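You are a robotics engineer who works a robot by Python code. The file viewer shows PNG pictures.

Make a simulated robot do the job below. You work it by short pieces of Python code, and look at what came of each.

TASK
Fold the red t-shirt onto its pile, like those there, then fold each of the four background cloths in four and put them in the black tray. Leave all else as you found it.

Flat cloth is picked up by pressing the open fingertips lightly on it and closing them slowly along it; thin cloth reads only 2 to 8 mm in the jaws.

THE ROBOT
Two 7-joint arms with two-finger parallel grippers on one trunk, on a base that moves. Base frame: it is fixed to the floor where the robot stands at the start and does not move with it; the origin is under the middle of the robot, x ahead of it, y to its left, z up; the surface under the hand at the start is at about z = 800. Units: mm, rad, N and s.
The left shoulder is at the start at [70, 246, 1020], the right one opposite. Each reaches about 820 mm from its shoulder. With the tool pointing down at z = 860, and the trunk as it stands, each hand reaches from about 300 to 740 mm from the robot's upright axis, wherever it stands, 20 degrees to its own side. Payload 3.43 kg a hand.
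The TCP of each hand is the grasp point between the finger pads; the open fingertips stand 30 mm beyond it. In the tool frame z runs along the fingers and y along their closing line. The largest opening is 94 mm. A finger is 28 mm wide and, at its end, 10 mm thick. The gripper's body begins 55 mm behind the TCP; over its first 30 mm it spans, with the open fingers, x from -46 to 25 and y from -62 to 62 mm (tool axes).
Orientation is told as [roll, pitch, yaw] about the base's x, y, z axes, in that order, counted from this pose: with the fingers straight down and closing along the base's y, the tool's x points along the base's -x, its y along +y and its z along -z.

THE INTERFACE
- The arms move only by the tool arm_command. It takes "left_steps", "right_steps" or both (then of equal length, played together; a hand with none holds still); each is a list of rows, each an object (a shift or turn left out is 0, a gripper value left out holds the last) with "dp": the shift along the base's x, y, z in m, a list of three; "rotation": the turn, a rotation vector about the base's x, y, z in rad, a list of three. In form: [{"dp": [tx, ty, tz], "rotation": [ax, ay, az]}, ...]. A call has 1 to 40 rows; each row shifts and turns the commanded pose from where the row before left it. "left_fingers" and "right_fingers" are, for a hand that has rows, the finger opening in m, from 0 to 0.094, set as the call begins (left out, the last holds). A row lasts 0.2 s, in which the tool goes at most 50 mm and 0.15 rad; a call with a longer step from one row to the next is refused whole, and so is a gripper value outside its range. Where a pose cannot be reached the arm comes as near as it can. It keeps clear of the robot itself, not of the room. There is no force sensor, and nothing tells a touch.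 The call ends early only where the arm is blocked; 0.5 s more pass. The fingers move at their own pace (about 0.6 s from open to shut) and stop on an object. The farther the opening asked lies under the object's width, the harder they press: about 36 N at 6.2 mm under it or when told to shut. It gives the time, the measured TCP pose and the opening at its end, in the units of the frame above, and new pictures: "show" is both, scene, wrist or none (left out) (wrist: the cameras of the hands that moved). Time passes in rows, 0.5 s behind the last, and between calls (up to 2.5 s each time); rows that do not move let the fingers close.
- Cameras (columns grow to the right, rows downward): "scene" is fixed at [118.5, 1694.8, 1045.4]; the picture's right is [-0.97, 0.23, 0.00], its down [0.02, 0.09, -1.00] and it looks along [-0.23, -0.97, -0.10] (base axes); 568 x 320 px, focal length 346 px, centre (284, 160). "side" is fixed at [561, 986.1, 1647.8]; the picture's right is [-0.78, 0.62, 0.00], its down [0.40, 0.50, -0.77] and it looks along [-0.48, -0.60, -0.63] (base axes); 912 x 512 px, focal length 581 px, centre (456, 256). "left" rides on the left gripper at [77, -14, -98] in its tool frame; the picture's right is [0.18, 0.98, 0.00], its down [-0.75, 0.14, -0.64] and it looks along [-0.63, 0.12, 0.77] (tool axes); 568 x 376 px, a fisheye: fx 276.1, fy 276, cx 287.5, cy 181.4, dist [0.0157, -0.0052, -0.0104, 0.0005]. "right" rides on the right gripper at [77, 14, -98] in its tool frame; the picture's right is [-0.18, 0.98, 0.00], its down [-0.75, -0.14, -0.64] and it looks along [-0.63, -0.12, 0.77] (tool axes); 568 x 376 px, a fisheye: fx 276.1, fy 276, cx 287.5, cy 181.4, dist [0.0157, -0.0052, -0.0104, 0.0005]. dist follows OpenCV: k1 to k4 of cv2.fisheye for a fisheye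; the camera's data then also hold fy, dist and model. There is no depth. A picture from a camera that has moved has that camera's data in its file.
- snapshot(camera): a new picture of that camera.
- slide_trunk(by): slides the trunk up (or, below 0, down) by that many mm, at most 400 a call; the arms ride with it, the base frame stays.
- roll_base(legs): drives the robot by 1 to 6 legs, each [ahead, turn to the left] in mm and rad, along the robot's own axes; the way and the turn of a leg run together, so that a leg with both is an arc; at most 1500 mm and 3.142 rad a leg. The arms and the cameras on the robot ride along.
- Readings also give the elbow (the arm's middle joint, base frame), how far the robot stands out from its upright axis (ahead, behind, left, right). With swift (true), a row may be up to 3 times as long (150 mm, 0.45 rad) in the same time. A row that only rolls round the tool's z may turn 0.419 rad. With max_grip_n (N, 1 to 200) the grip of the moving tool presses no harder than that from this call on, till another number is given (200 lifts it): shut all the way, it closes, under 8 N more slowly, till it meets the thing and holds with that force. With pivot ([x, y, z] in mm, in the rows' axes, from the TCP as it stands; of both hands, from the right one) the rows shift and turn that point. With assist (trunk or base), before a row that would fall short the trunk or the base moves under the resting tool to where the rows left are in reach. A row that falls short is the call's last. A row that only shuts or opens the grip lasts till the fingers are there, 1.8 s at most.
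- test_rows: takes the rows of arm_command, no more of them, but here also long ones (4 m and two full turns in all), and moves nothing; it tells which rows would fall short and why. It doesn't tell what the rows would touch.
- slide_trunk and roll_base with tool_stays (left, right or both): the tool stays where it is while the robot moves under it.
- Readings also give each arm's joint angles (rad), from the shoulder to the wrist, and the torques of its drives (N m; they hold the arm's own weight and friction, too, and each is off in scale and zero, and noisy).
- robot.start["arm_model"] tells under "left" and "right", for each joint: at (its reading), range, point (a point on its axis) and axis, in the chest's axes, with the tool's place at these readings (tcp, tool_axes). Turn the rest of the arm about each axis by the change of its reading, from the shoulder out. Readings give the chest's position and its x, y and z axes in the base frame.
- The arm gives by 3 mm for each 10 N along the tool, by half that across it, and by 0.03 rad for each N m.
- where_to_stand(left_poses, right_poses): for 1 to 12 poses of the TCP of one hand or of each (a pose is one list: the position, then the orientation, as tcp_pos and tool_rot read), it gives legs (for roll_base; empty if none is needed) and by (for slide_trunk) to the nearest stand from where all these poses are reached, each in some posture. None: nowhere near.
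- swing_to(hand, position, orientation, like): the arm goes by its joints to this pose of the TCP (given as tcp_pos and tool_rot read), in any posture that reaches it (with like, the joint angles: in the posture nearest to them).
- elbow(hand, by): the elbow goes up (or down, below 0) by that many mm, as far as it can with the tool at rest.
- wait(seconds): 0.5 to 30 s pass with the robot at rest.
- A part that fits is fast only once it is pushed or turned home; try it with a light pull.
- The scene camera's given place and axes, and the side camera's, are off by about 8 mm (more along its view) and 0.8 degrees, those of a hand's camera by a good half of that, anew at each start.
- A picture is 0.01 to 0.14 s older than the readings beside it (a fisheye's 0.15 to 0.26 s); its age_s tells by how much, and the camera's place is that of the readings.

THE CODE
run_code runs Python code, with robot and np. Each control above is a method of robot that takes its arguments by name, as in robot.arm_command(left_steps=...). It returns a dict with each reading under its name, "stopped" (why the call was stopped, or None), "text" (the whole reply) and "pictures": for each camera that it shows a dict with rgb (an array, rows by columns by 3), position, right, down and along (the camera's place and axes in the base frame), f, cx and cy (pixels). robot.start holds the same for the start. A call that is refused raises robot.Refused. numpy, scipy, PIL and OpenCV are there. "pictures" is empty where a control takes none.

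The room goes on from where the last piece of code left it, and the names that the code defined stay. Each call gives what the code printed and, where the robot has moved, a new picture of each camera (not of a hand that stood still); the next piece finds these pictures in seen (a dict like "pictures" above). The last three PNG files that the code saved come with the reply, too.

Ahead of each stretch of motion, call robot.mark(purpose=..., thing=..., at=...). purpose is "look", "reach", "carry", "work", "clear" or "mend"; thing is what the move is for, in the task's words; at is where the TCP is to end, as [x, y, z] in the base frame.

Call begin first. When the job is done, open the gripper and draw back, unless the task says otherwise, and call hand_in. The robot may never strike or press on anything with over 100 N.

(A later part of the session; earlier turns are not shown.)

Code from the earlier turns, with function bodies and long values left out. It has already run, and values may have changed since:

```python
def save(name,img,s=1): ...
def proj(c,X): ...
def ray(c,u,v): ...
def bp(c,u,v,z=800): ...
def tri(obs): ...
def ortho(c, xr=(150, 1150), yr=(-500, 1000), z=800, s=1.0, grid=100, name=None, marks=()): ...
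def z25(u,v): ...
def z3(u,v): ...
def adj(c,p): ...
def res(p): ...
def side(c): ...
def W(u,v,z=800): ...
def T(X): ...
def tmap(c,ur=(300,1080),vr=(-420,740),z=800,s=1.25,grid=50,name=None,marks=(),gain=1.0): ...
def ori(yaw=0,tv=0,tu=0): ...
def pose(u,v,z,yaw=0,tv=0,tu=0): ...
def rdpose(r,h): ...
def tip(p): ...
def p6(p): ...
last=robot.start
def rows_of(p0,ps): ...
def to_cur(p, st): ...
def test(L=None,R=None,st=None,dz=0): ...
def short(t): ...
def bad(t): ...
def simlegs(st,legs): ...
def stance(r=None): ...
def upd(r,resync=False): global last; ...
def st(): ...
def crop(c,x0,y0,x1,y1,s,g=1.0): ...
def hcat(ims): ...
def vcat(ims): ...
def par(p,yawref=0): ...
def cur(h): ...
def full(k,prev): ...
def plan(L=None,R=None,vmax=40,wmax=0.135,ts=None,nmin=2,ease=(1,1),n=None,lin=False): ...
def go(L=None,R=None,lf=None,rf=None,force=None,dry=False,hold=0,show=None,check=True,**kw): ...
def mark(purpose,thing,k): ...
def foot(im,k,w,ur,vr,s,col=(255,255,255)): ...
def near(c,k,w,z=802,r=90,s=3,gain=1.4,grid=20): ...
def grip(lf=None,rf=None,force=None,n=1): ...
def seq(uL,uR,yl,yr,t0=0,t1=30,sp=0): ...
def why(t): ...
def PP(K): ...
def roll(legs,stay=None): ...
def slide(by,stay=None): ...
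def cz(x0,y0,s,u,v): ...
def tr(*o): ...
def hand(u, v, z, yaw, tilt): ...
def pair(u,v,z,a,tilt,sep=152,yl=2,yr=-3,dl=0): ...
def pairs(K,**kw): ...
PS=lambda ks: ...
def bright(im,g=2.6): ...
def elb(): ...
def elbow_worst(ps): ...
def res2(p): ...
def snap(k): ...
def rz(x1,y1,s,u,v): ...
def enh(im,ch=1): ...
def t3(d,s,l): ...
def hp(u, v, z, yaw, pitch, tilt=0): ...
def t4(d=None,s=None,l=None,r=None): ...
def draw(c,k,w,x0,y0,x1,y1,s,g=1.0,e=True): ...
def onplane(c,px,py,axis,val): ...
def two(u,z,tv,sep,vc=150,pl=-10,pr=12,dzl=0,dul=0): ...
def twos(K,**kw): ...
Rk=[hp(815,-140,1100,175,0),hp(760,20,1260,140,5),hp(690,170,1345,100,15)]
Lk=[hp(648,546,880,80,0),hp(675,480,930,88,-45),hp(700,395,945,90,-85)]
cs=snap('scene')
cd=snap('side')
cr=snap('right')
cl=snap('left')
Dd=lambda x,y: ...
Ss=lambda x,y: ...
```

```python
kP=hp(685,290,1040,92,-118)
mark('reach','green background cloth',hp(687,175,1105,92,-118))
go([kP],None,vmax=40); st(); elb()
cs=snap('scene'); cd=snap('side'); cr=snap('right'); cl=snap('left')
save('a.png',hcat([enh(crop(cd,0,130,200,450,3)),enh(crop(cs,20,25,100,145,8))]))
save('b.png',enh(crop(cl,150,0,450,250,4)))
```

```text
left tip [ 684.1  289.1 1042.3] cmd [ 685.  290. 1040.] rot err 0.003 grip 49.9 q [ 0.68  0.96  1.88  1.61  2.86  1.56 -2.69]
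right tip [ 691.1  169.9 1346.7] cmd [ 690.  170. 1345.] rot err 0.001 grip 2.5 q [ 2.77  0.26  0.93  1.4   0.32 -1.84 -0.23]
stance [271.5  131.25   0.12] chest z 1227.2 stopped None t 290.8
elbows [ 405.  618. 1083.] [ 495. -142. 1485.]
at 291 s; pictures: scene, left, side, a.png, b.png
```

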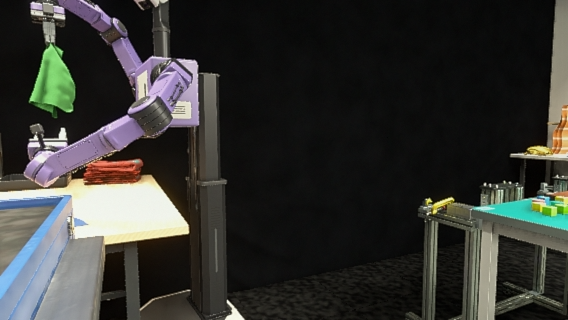

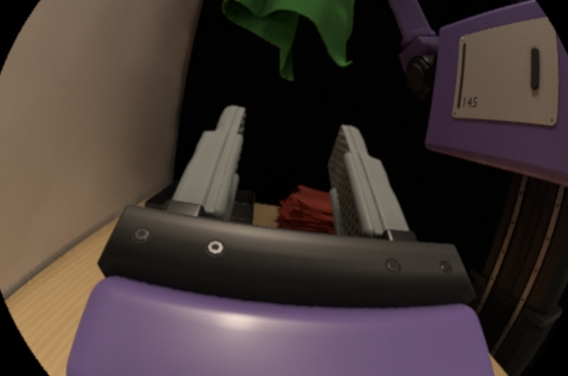

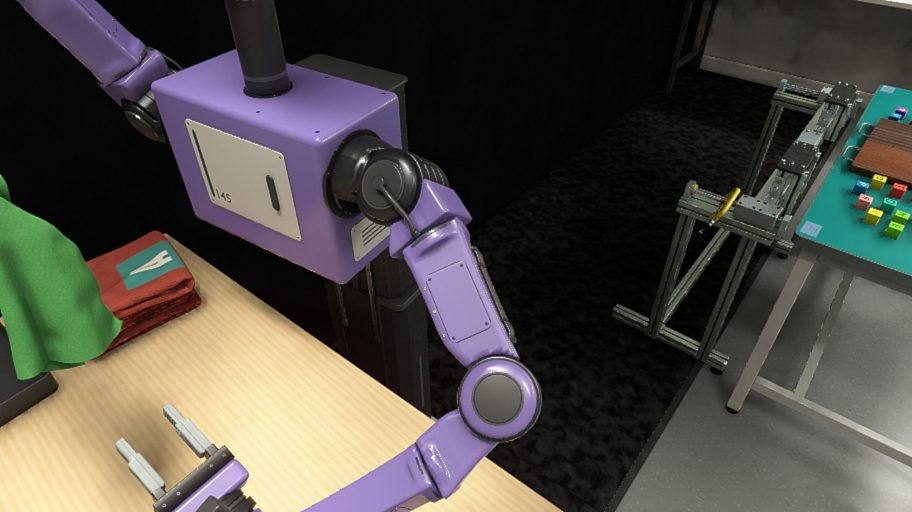

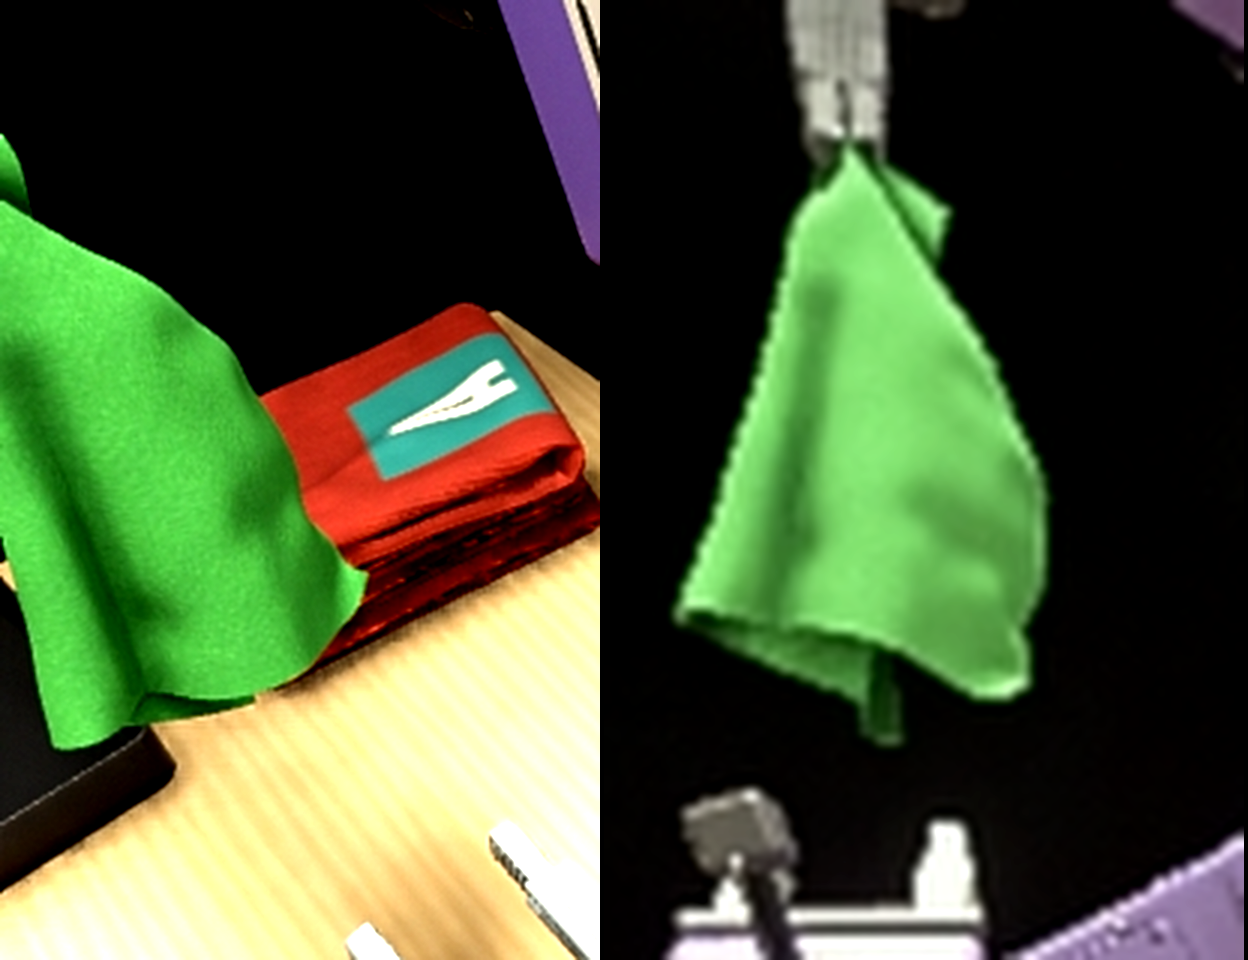

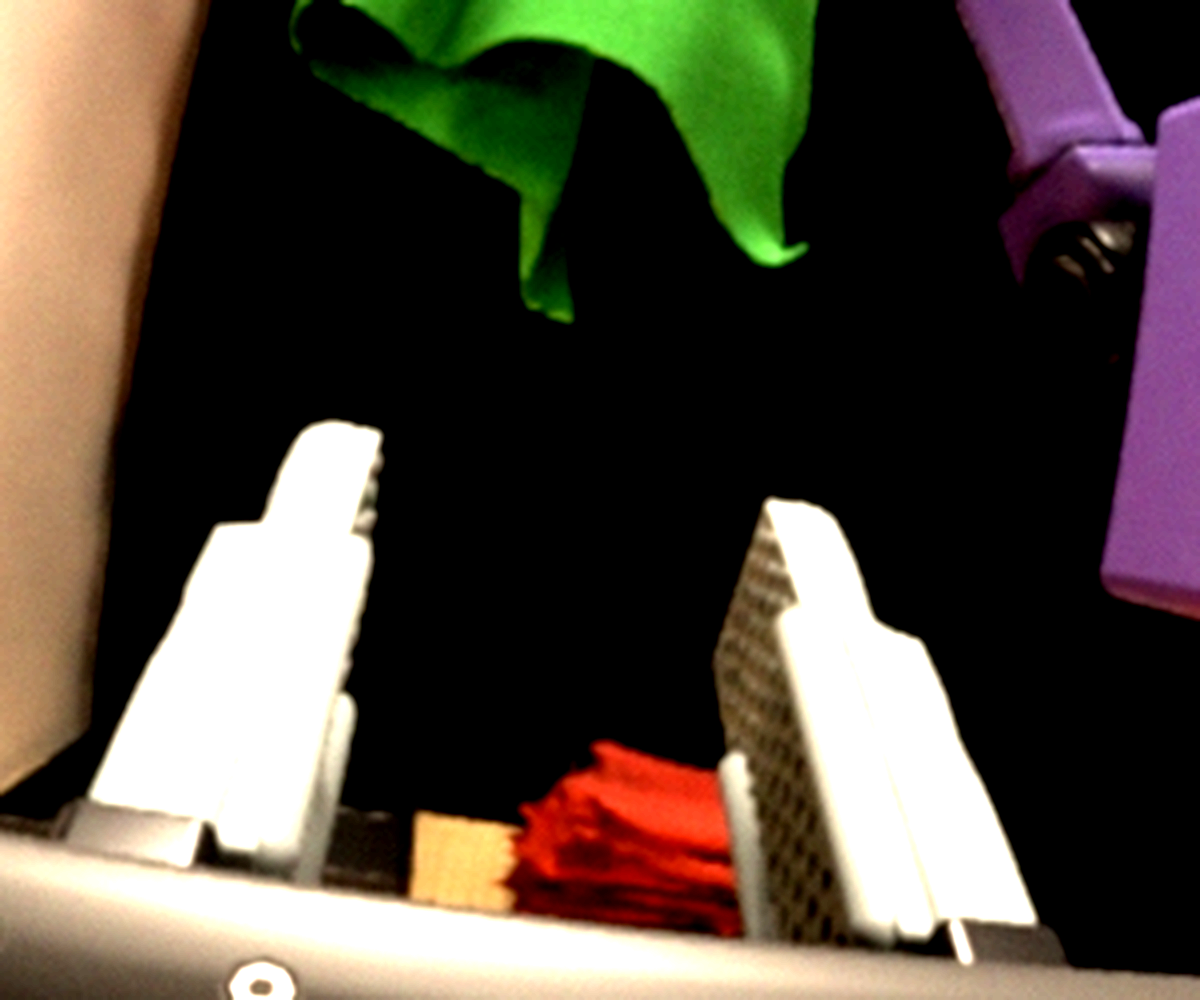

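```python
Dd=lambda x,y:(cd,cz(0,130,3,x,y)); Ss=lambda x,y:(cs,cz(20,25,8,x-604,y)); Ll=lambda x,y:(cl,cz(150,0,4,x,y))
print('C2',tr(Dd(254,703),Ss(902,743),Ll(572,321)))
print('C2b',tr(Ss(862,738),Ll(524,303)))
print('C2c',tr(Ss(858,703),Ll(518,192)),tr(Dd(135,725),Ss(858,703),Ll(518,192)))
print('C2 edge',tr(Ss(897,655),Ll(590,70)))
print('C1',tr(Dd(368,574),Ss(1030,680),Ll(806,247)))
print('C1b',tr(Ss(1000,698),Ll(768,266)))
print('C1 hem',tr(Ss(965,690),Ll(715,210)),tr(Ss(905,655),Ll(660,95)))
print('C1 edge',tr(Ss(1022,632),Ll(785,165)),tr(Dd(305,515),Ss(1045,560),Ll(808,115)))
save('a.png',hcat([enh(crop(cl,255,0,365,95,8)),enh(crop(cd,30,290,130,380,7))]))
```

```text
C2 (array([ 683.3,  194. , 1088.6]), array([4.3, 4.4, 1.2]))
C2b (array([ 693.7,  194.9, 1091.1]), array([1., 1.]))
C2c (array([ 694.6,  222.1, 1106.5]), array([5.3, 5.3])) (array([ 706.1,  193.3, 1110.2]), array([18.2, 13. ,  9. ]))
C2 edge (array([ 681.6,  237. , 1127.3]), array([9.3, 9.3]))
C1 (array([ 631.2,  195.1, 1116.6]), array([2.3, 1.4, 3.6]))
C1b (array([ 642.2,  195.8, 1109.4]), array([1.4, 1.4]))
C1 hem (array([ 655.8,  207.8, 1114. ]), array([4.2, 4.2])) (array([ 673.4,  239.2, 1125.8]), array([4.1, 4.1]))
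C1 edge (array([ 636. ,  174.2, 1140.6]), array([3.1, 3.1])) (array([ 632.1,  186.8, 1158.8]), array([ 8.4, 14.2,  7.1]))
at 291 s; pictures: a.png
```

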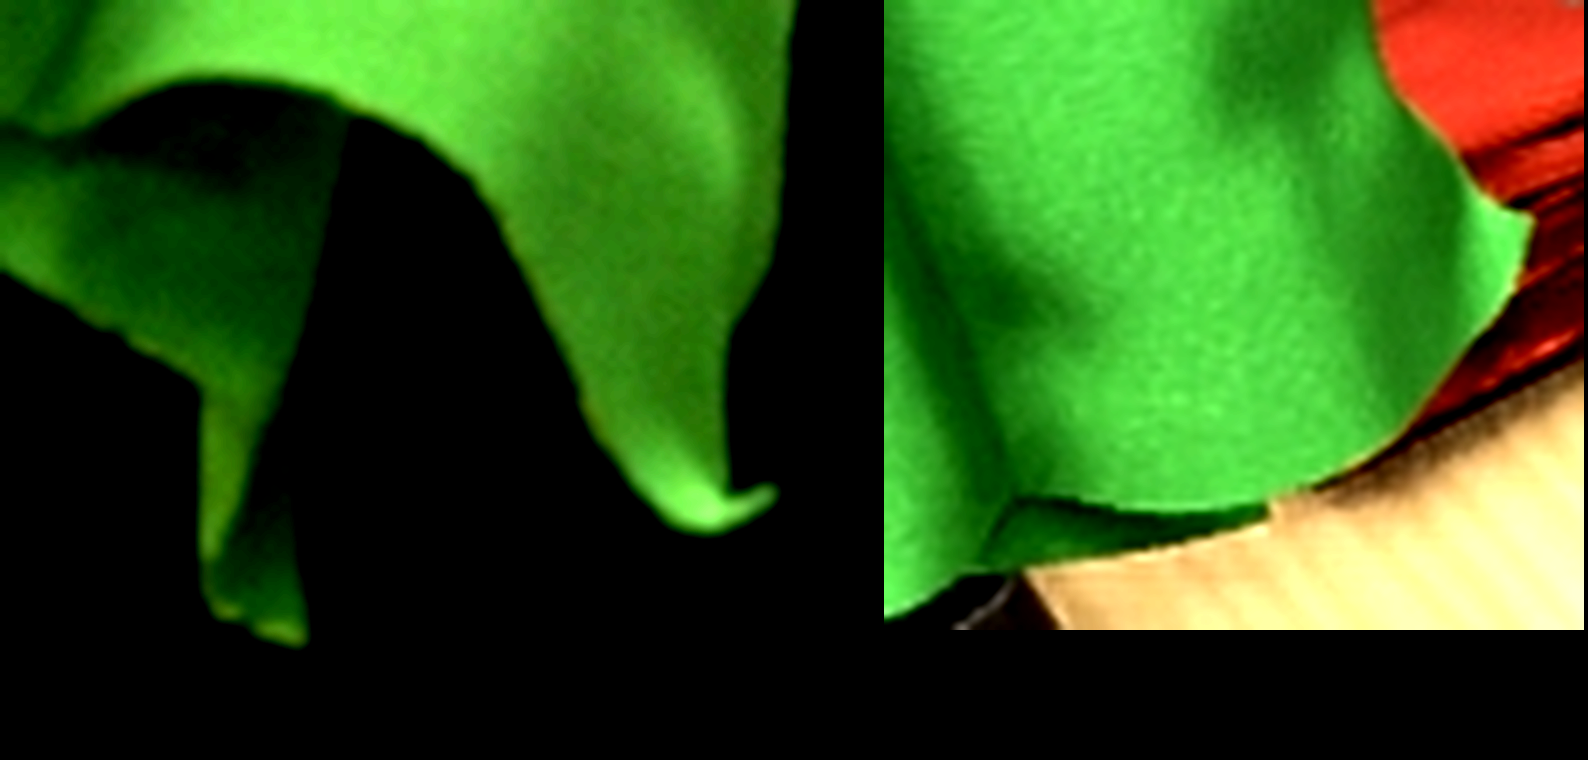

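```python
kL=hp(691,173,1109,92,-135)
Lk=[hp(690,222,1058,92,-133),kL]
t=test(PS(Lk+[hp(690,230,1150,90,-70),hp(690,260,1210,90,0)])); print(t[:500])
if 'fall short' not in t:
    mark('reach','green background cloth',kL)
    go(Lk,None,lf=40,vmax=32); st(); elb()
    cs=snap('scene'); cd=snap('side'); cl=snap('left')
    save('a.png',hcat([enh(crop(cd,0,250,200,450,3)),enh(crop(cs,20,70,100,150,8))]))
    save('b.png',enh(crop(cl,170,0,420,230,4)))
```

```text
every row is in reach
left tip [ 690.1  173.7 1111.8] cmd [ 691.  173. 1109.] rot err 0.005 grip 39.8 q [ 0.38  0.5   2.29  1.66  2.72  1.33 -2.48]
right tip [ 691.   170.1 1346.7] cmd [ 690.  170. 1345.] rot err 0.001 grip 2.5 q [ 2.77  0.26  0.93  1.4   0.32 -1.84 -0.23]
stance [271.5  131.25   0.12] chest z 1227.2 stopped None t 292.5
elbows [409. 519. 987.] [ 495. -142. 1485.]
at 293 s; pictures: scene, left, side, a.png, b.png
```

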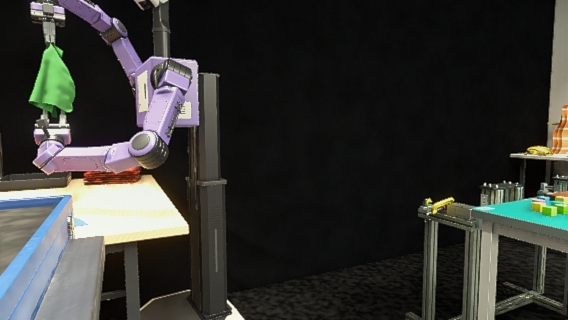

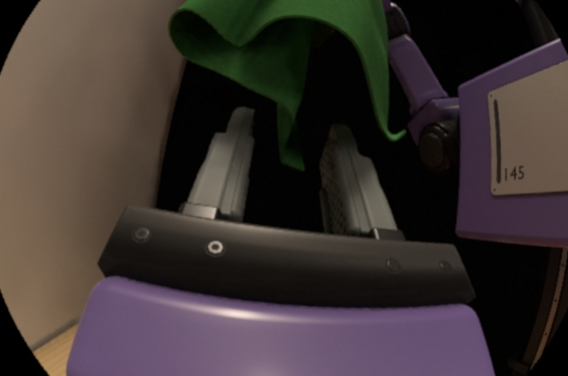

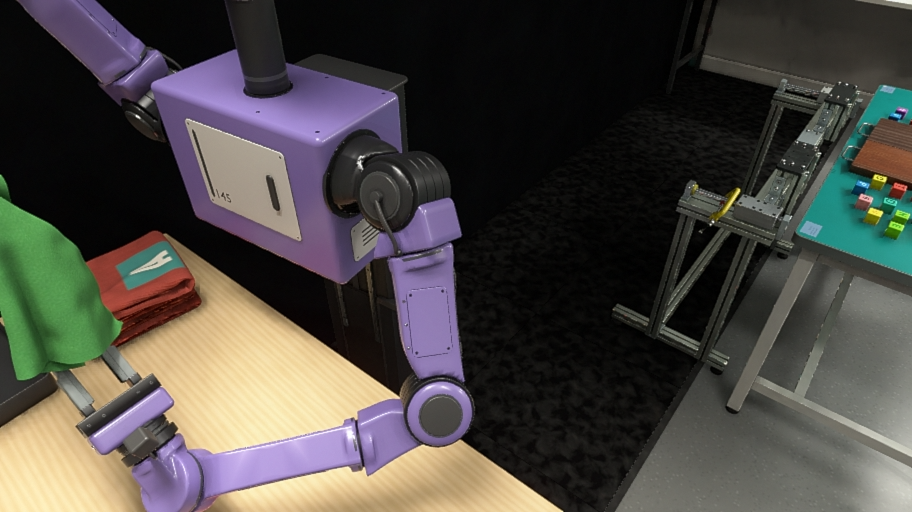

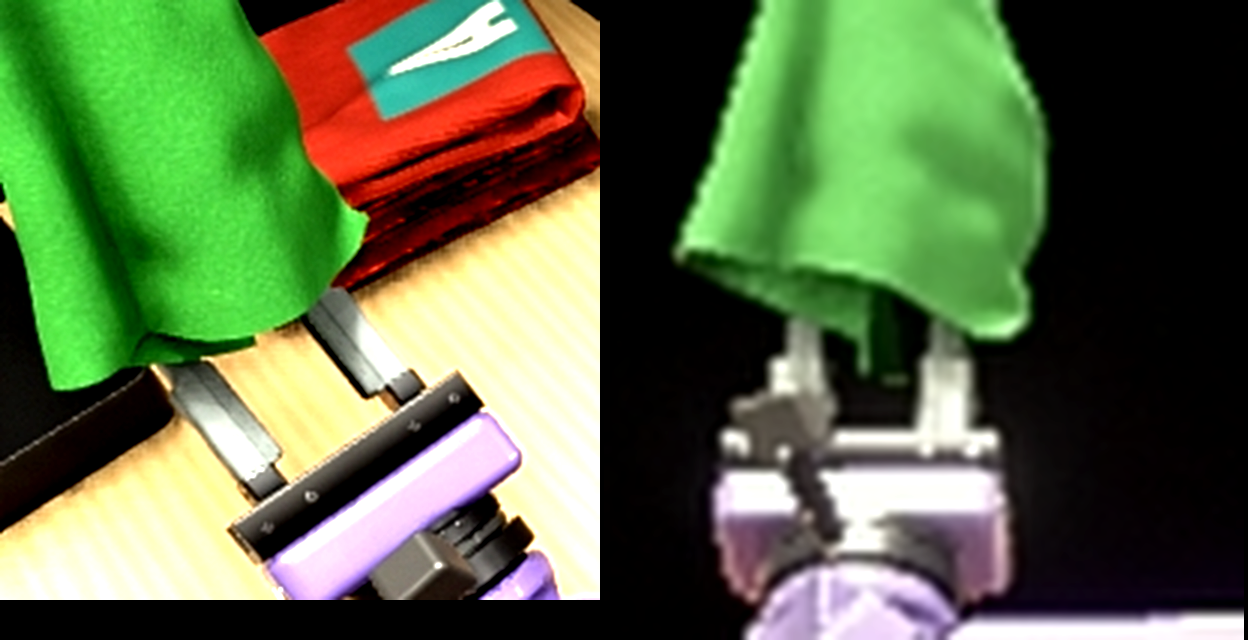

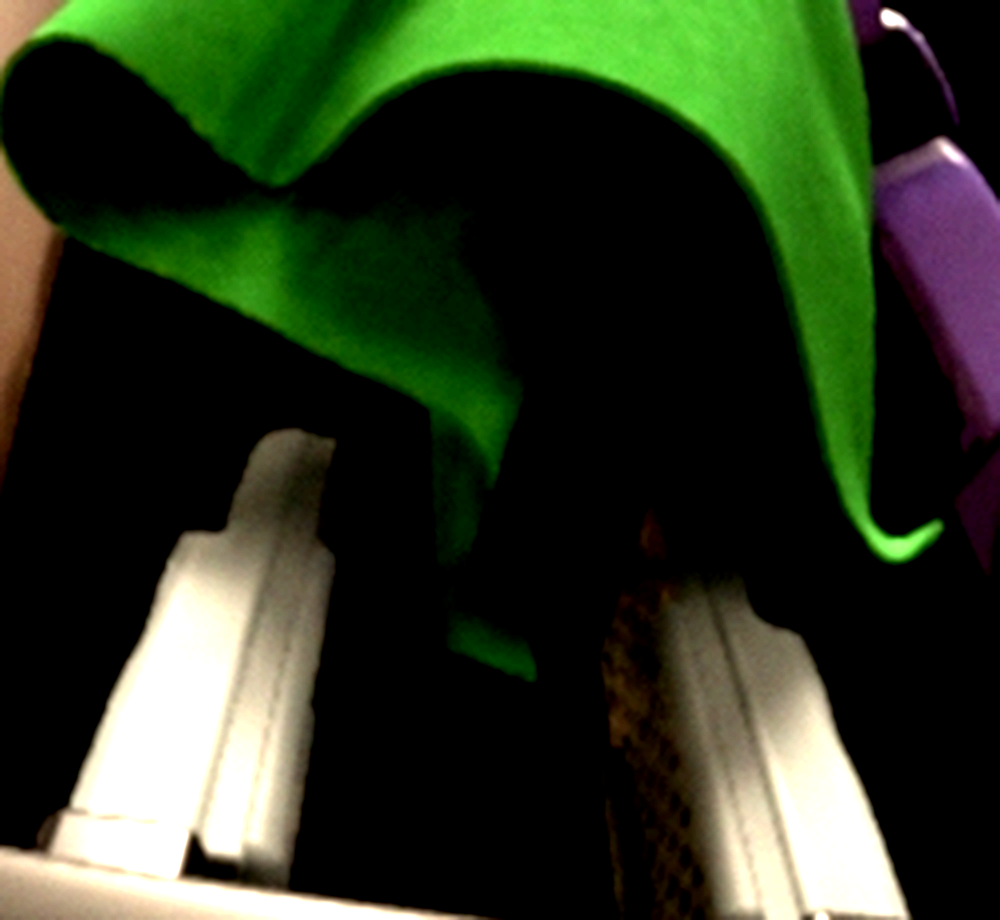

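```python
def intool(h,X): 
    p=rdpose(last,h); return p[1].inv().apply(W(*X)-p[0]).round(1)
X,e=tr((cl,cz(170,0,4,535,680)),(cd,cz(0,250,3,255,343)),(cs,cz(20,70,8,905-604,384))); print(X,e,intool('left',X))
if -16<intool('left',X)[0]<16 and intool('left',X)[2]<16:
    grip(0,None,40); print(last['left_grip_width'])
Lk=[hp(690,215,1160,91,-80),hp(685,240,1215,90,-15)]
Rk=[hp(692,95,1310,97,20),hp(692,30,1230,93,30)]
Rk2=[hp(690,-20,1130,90,55),hp(690,-20,1040,90,70)]
pl=plan(Lk,Rk); print([round(np.linalg.norm(a[:3]-b[:3])) for a,b in zip(pl['left'][2],pl['right'][2])])
print(test(PS(Lk+Lk[-1:]*2),PS(Rk+Rk2)),[elbow_worst(PS([k])) for k in Rk+Rk2])
```

```text
[ 682.5  194.9 1089.1] [2.2 4.9 5. ] [-0.9  6.9 -1.2]
5.4
[232, 226, 218, 210, 204, 200, 196, 193, 191, 190, 190, 191, 192, 195, 199, 204, 208, 211]
every row is in reach [-254, -341, -394, -394]
at 294 s; pictures: scene, left, side
```

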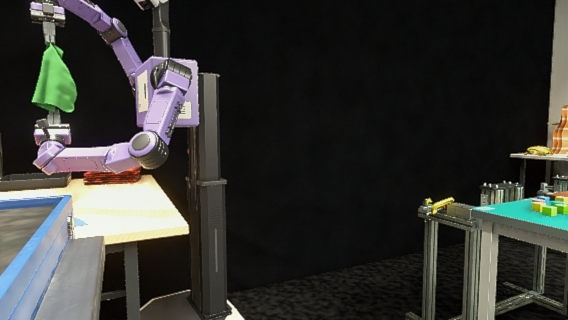

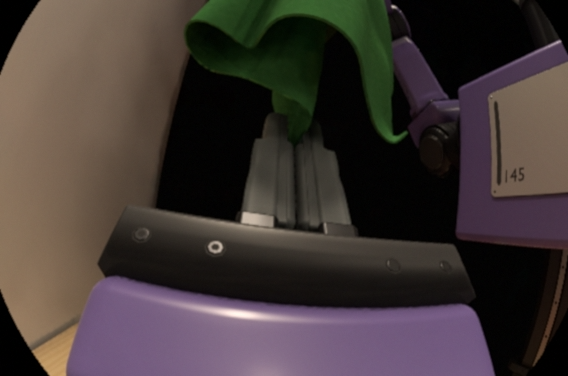

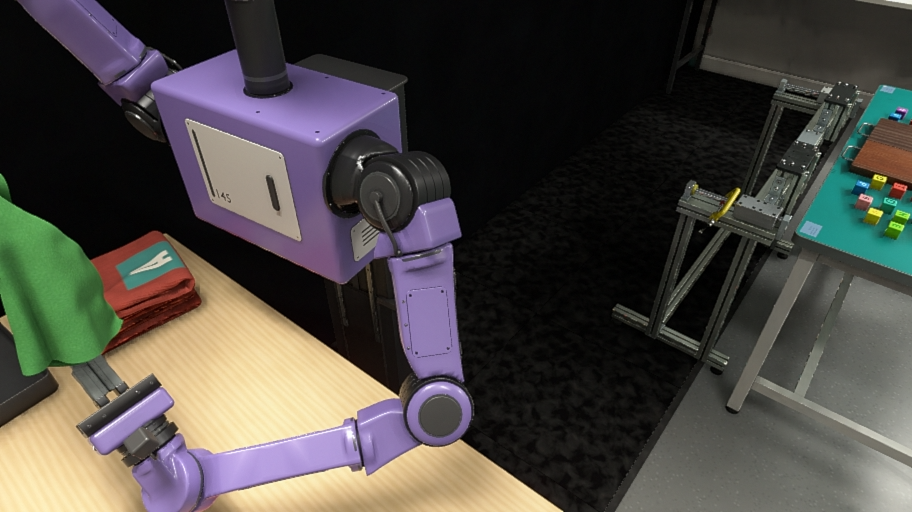

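```python
Lk=[hp(690,255,1160,91,-80),hp(685,325,1215,90,-20)]
Rk=[hp(695,140,1312,97,20),hp(700,112,1235,93,32)]
Rk2=[hp(715,100,1140,90,55),hp(720,125,1055,90,72)]
pl=plan(Lk,Rk); print([round(np.linalg.norm(a[:3]-b[:3])) for a,b in zip(pl['left'][2],pl['right'][2])])
t=test(PS(Lk+Lk[-1:]*2),PS(Rk+Rk2)); ew=[elbow_worst(PS([k])) for k in Rk+Rk2]; print(t,ew)
if 'fall short' not in t and min(ew)>-366:
    mark('carry','green background cloth',Lk[-1])
    go(Lk,Rk,vmax=45)
    print(last['left_grip_width'])
    mark('reach','green background cloth',Rk2[-1])
    go(None,Rk2,rf=50,vmax=45,hold=3); st(); elb()
    cs=snap('scene'); cd=snap('side'); cl=snap('left'); cr=snap('right')
    save('a.png',hcat([enh(crop(cd,0,250,260,512,3)),enh(crop(cs,10,60,100,205,6))]))
    save('b.png',hcat([crop(cr,150,0,450,250,2.5,2.0),crop(cl,150,0,450,250,2.5,2.0)]))
```

```text
[233, 226, 218, 211, 204, 198, 194, 191, 189, 188, 189, 190, 194, 199, 205, 211, 214]
every row is in reach [-219, -294, -353, -349]
1.8
left tip [ 683.8  324.3 1216.8] cmd [ 685.  325. 1215.] rot err 0.007 grip 1.8 q [ 1.83  0.93  1.84  1.86  1.39  2.08 -1.32]
right tip [ 719.1  126.6 1057.4] cmd [ 720.  125. 1055.] rot err 0.005 grip 50.4 q [ 1.75  1.16  1.06  2.09 -0.02 -0.57 -1.54]
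stance [271.5  131.25   0.12] chest z 1227.4 stopped None t 303.2
elbows [ 468.  622. 1283.] [ 537. -341. 1234.]
at 304 s; pictures: scene, right, left, side, a.png, b.png
```

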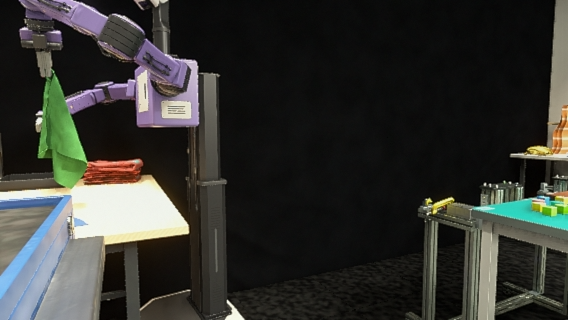

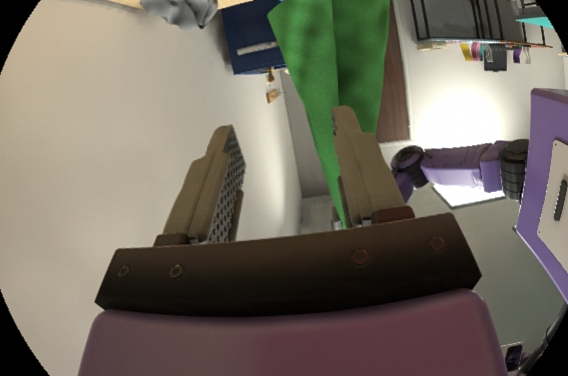

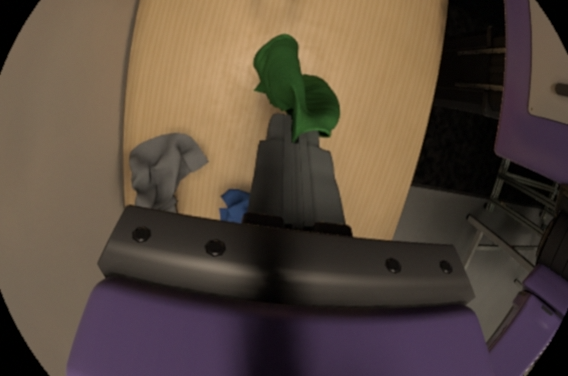

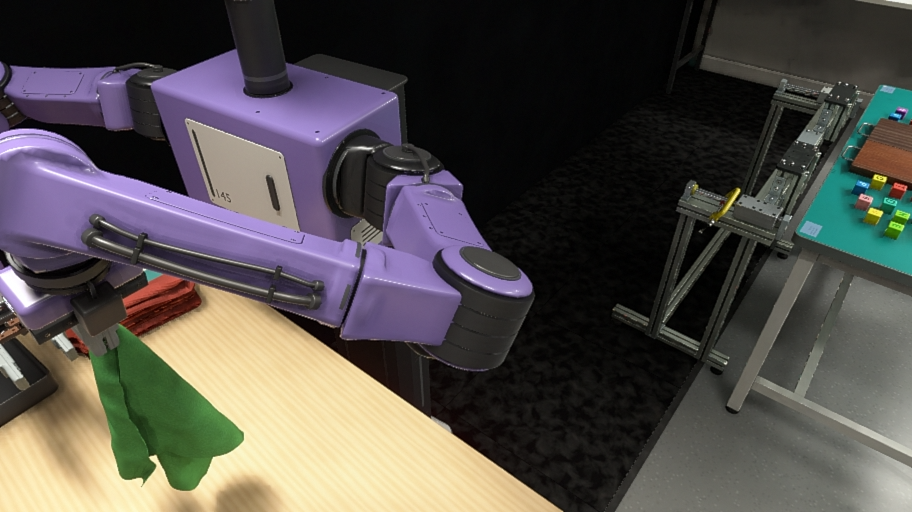

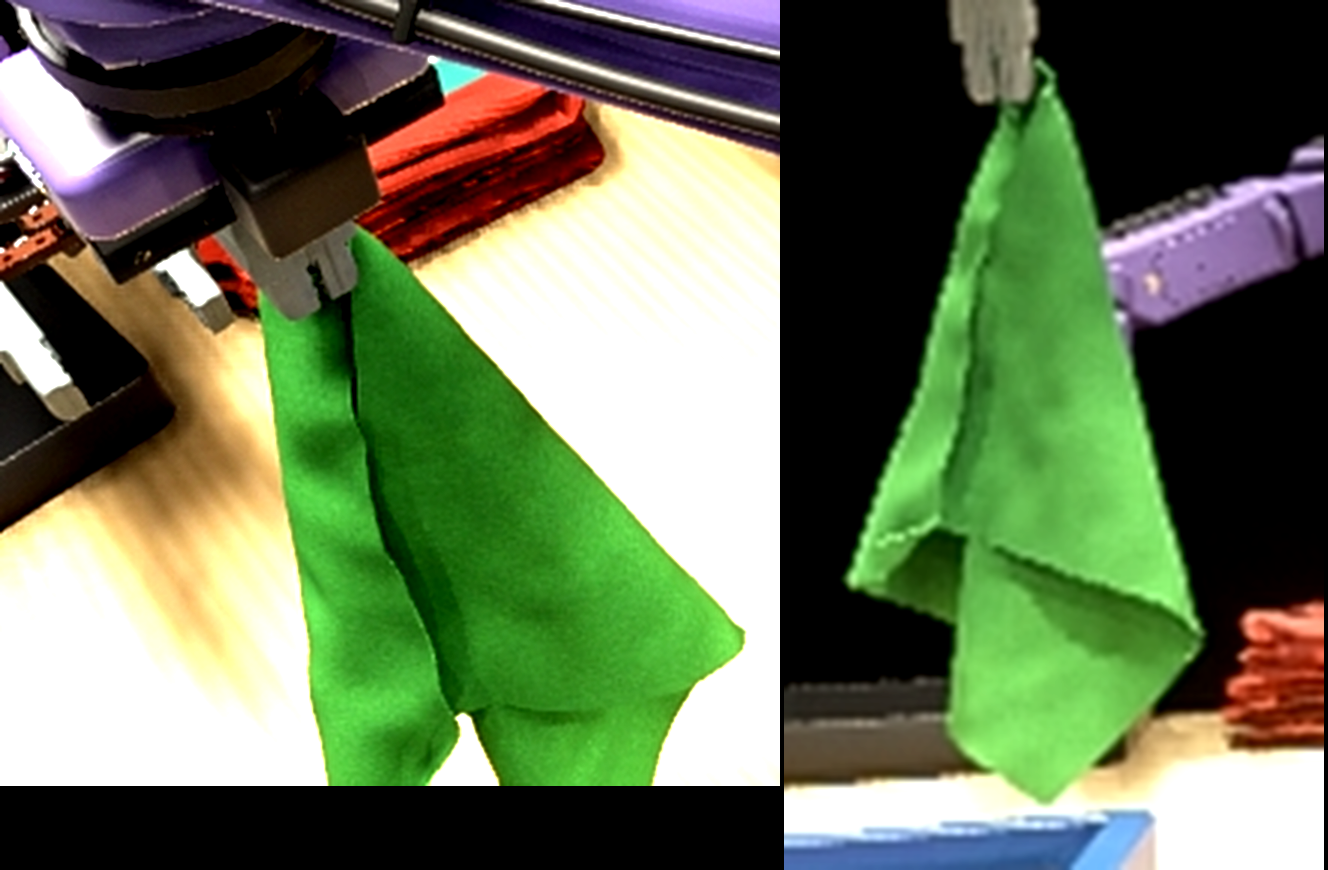

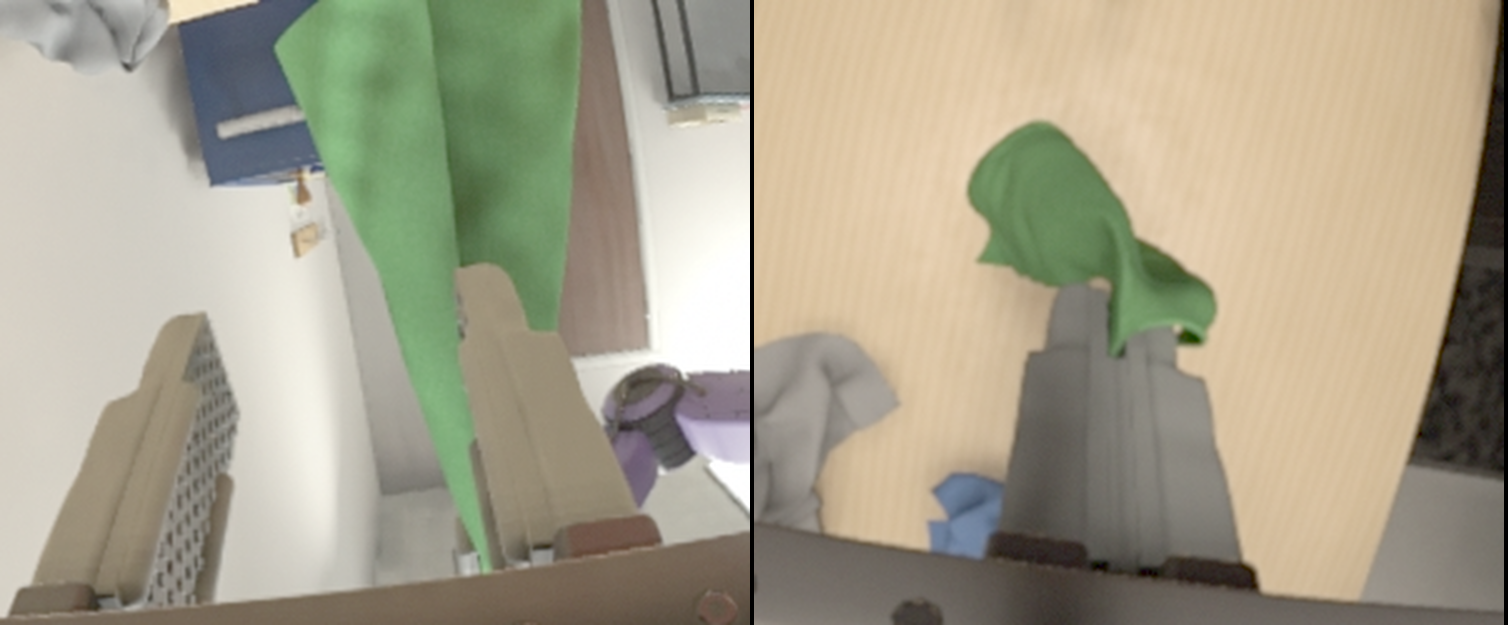

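```python
def avg(k,n=3):
    cs_=[snap(k) for _ in range(n)]; c=dict(cs_[-1]); c['rgb']=np.mean([x['rgb'].astype(np.float32) for x in cs_],0).round().astype(np.uint8); return c
cs=avg('scene'); cd=avg('side'); cl=avg('left'); cr=avg('right')
save('a.png',enh(crop(cd,70,310,260,500,5)))
save('b.png',hcat([enh(crop(cs,30,60,95,195,7)),enh(crop(cl,240,20,350,150,7))]))
```

```text
at 307 s; pictures: a.png, b.png
```

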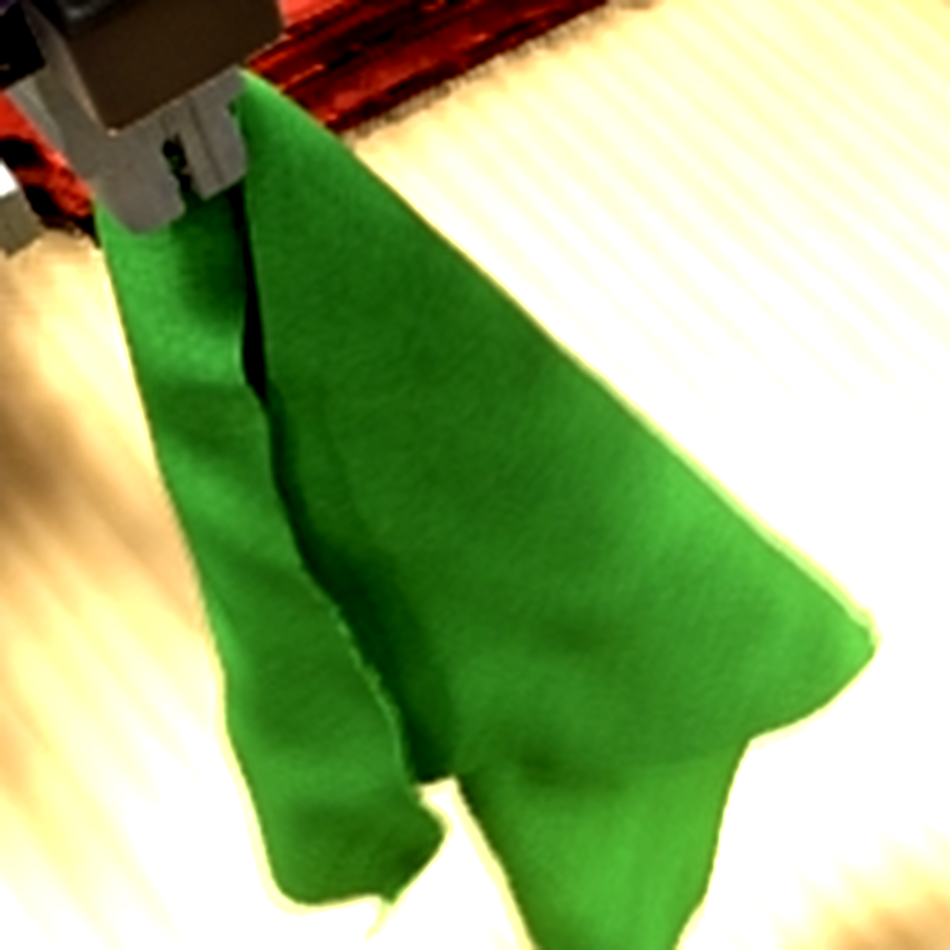

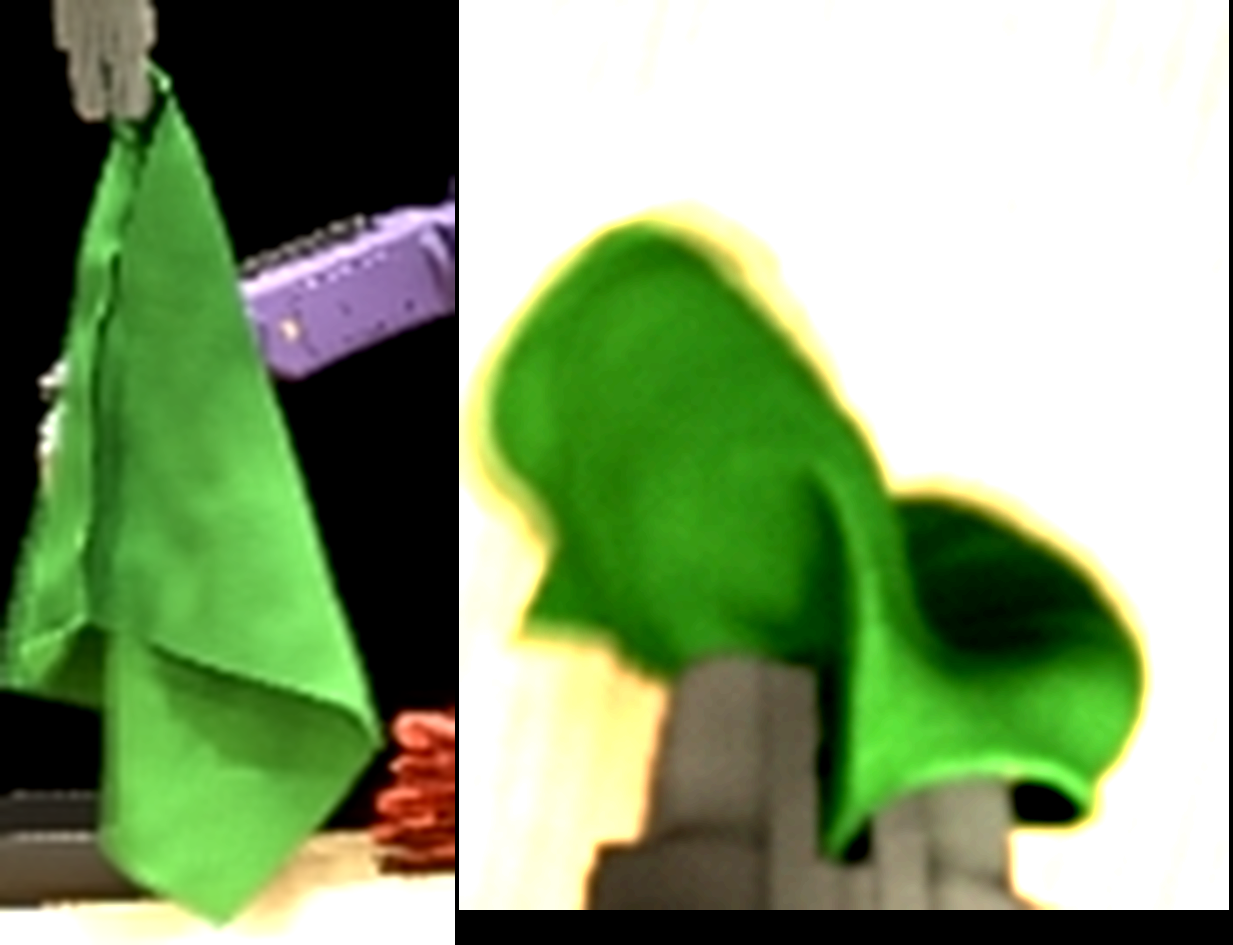

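```python
k=hp(685,335,1215,90,35)
t=test(PS([k])); print(t)
mark('carry','green background cloth',k)
go([k],None,hold=5); st(); elb()
cs=avg('scene'); cd=avg('side'); cl=avg('left'); cr=avg('right')
save('a.png',enh(crop(cd,50,310,260,512,4.5)))
save('b.png',hcat([enh(crop(cs,20,60,95,195,7)),enh(crop(cr,230,0,410,200,4.5))]))
save('c.png',crop(cl,150,0,450,200,3,2.0))
```

```text
every row is in reach
left tip [ 683.4  333.3 1216.4] cmd [ 685.  335. 1215.] rot err 0.006 grip 1.8 q [ 2.38  0.38  1.19  1.75  0.95  2.57 -1.6 ]
right tip [ 719.3  126.7 1057.3] cmd [ 720.  125. 1055.] rot err 0.005 grip 50.4 q [ 1.75  1.16  1.06  2.09 -0.02 -0.57 -1.54]
stance [271.5  131.25   0.12] chest z 1227.4 stopped None t 311.9
elbows [ 501.  489. 1420.] [ 537. -338. 1237.]
at 313 s; pictures: scene, left, side, a.png, b.png, c.png
```

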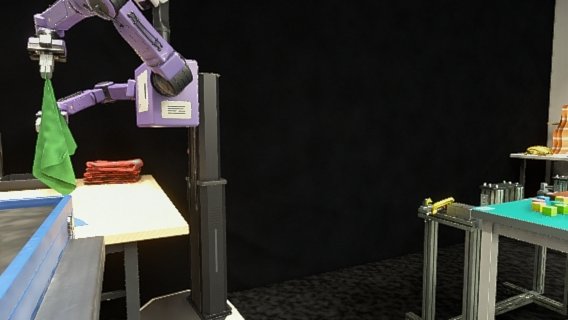

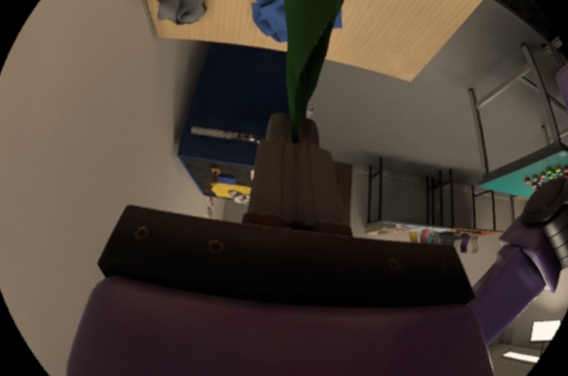

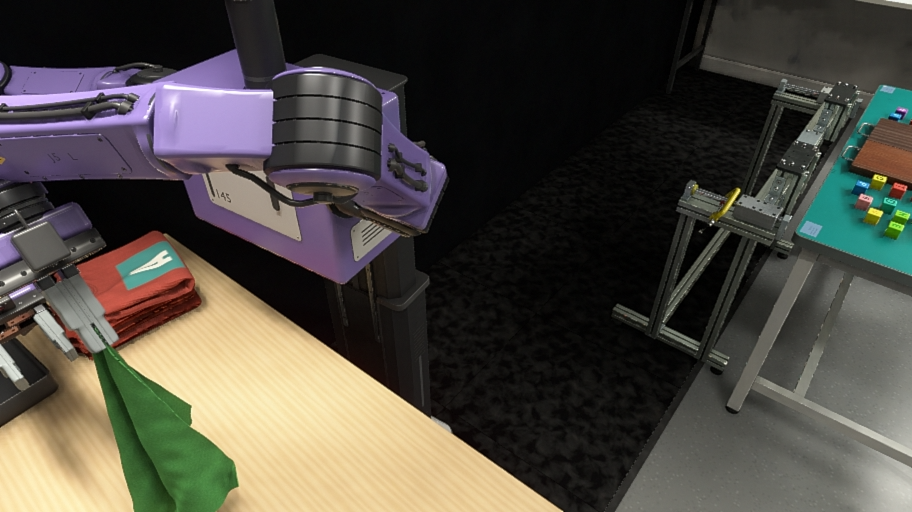

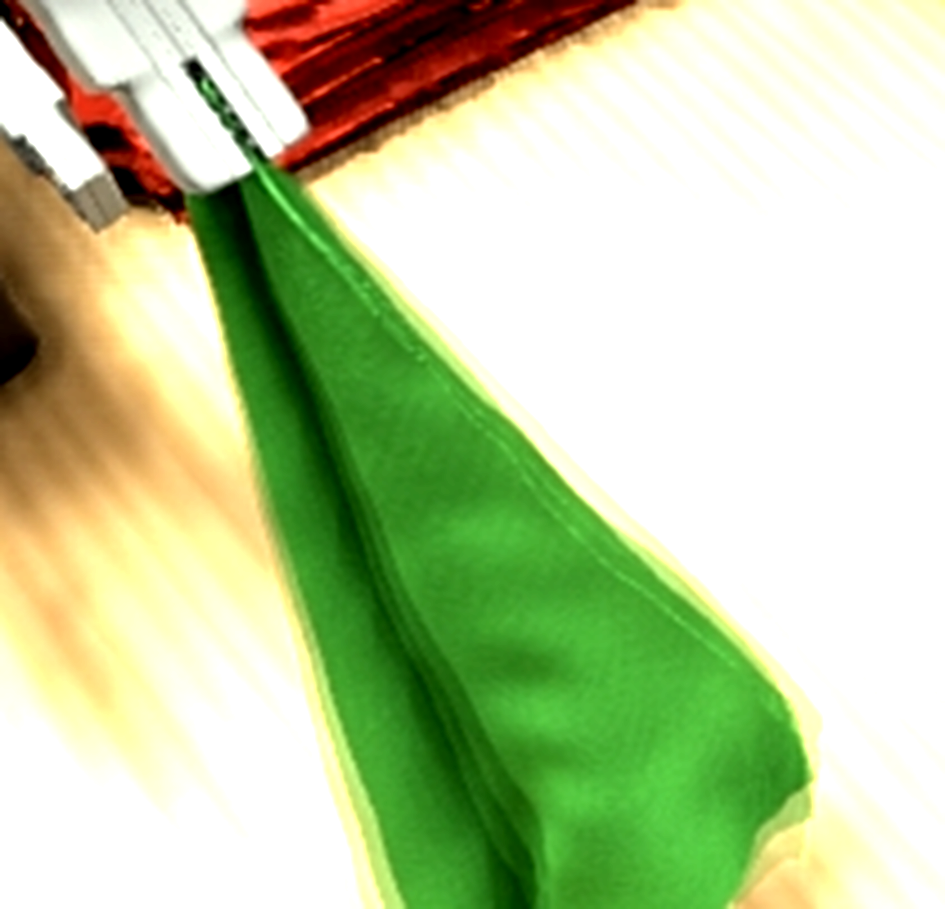

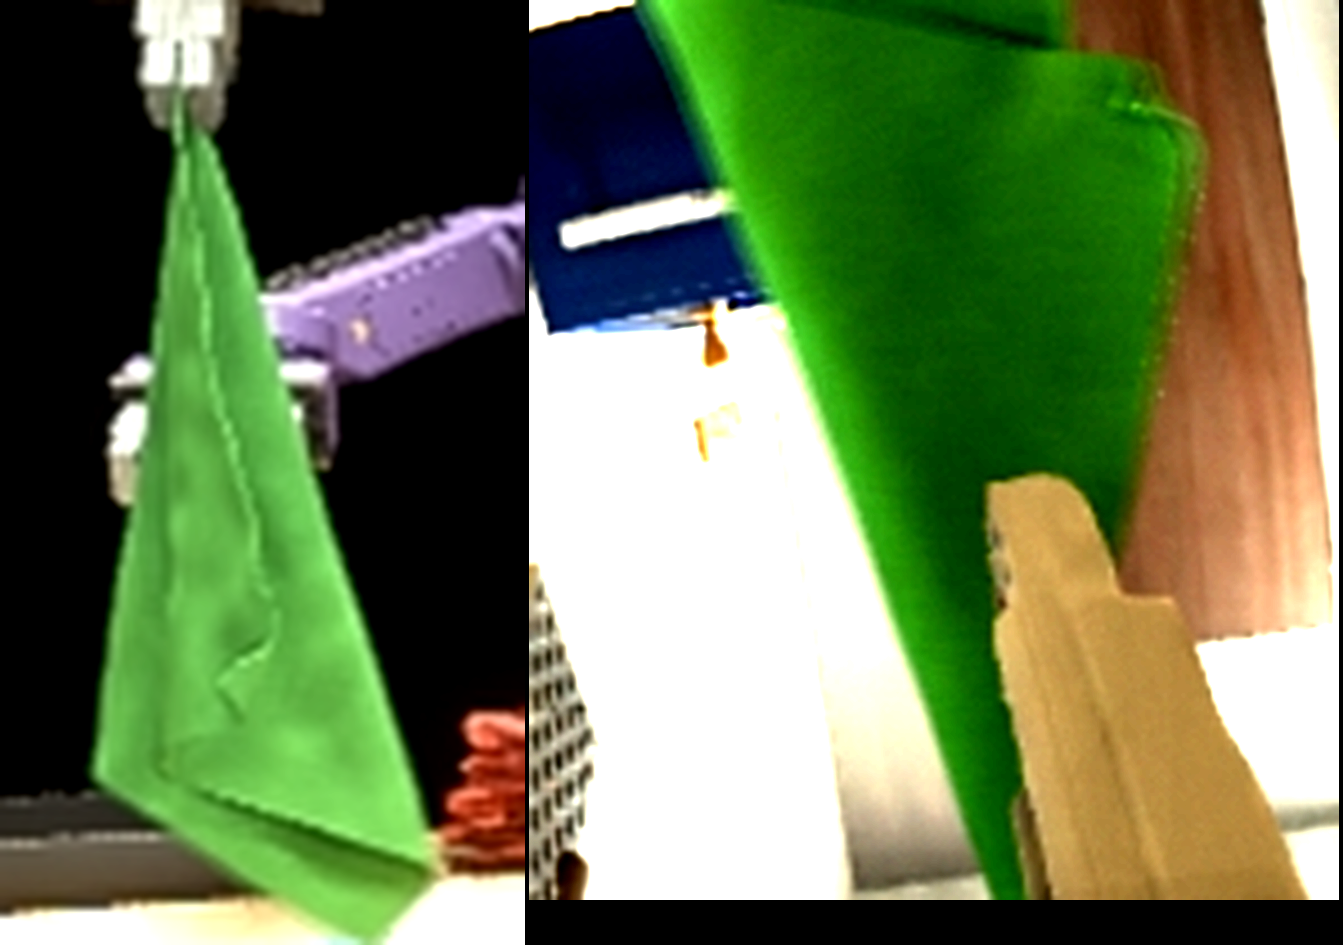

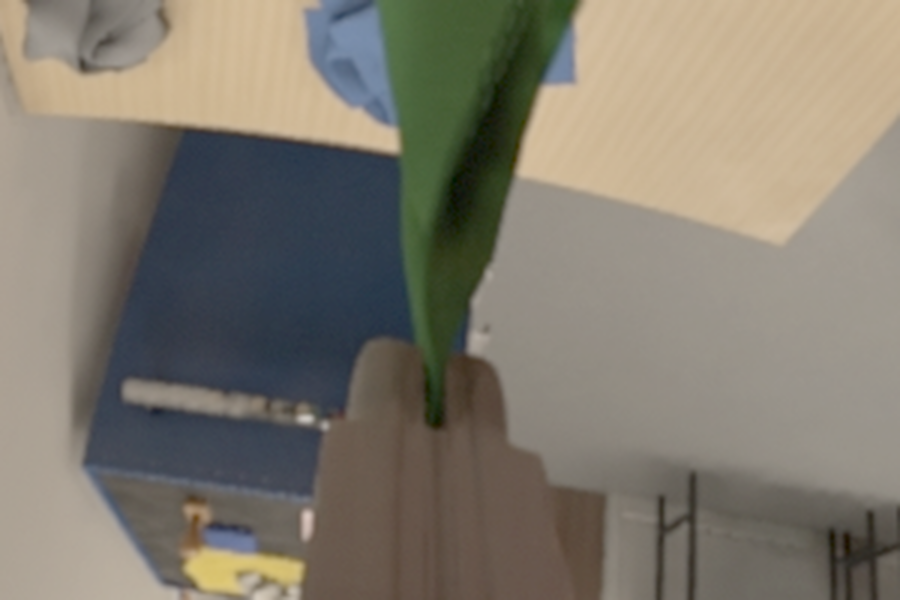

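```python
cs=snap('scene'); cd=snap('side'); cl=snap('left'); cr=snap('right')
save('a.png',enh(crop(cd,80,330,260,512,5)))
save('b.png',hcat([enh(crop(cs,20,60,95,200,7)),enh(crop(cr,230,0,410,160,5))]))
```

```text
at 316 s; pictures: a.png, b.png
```

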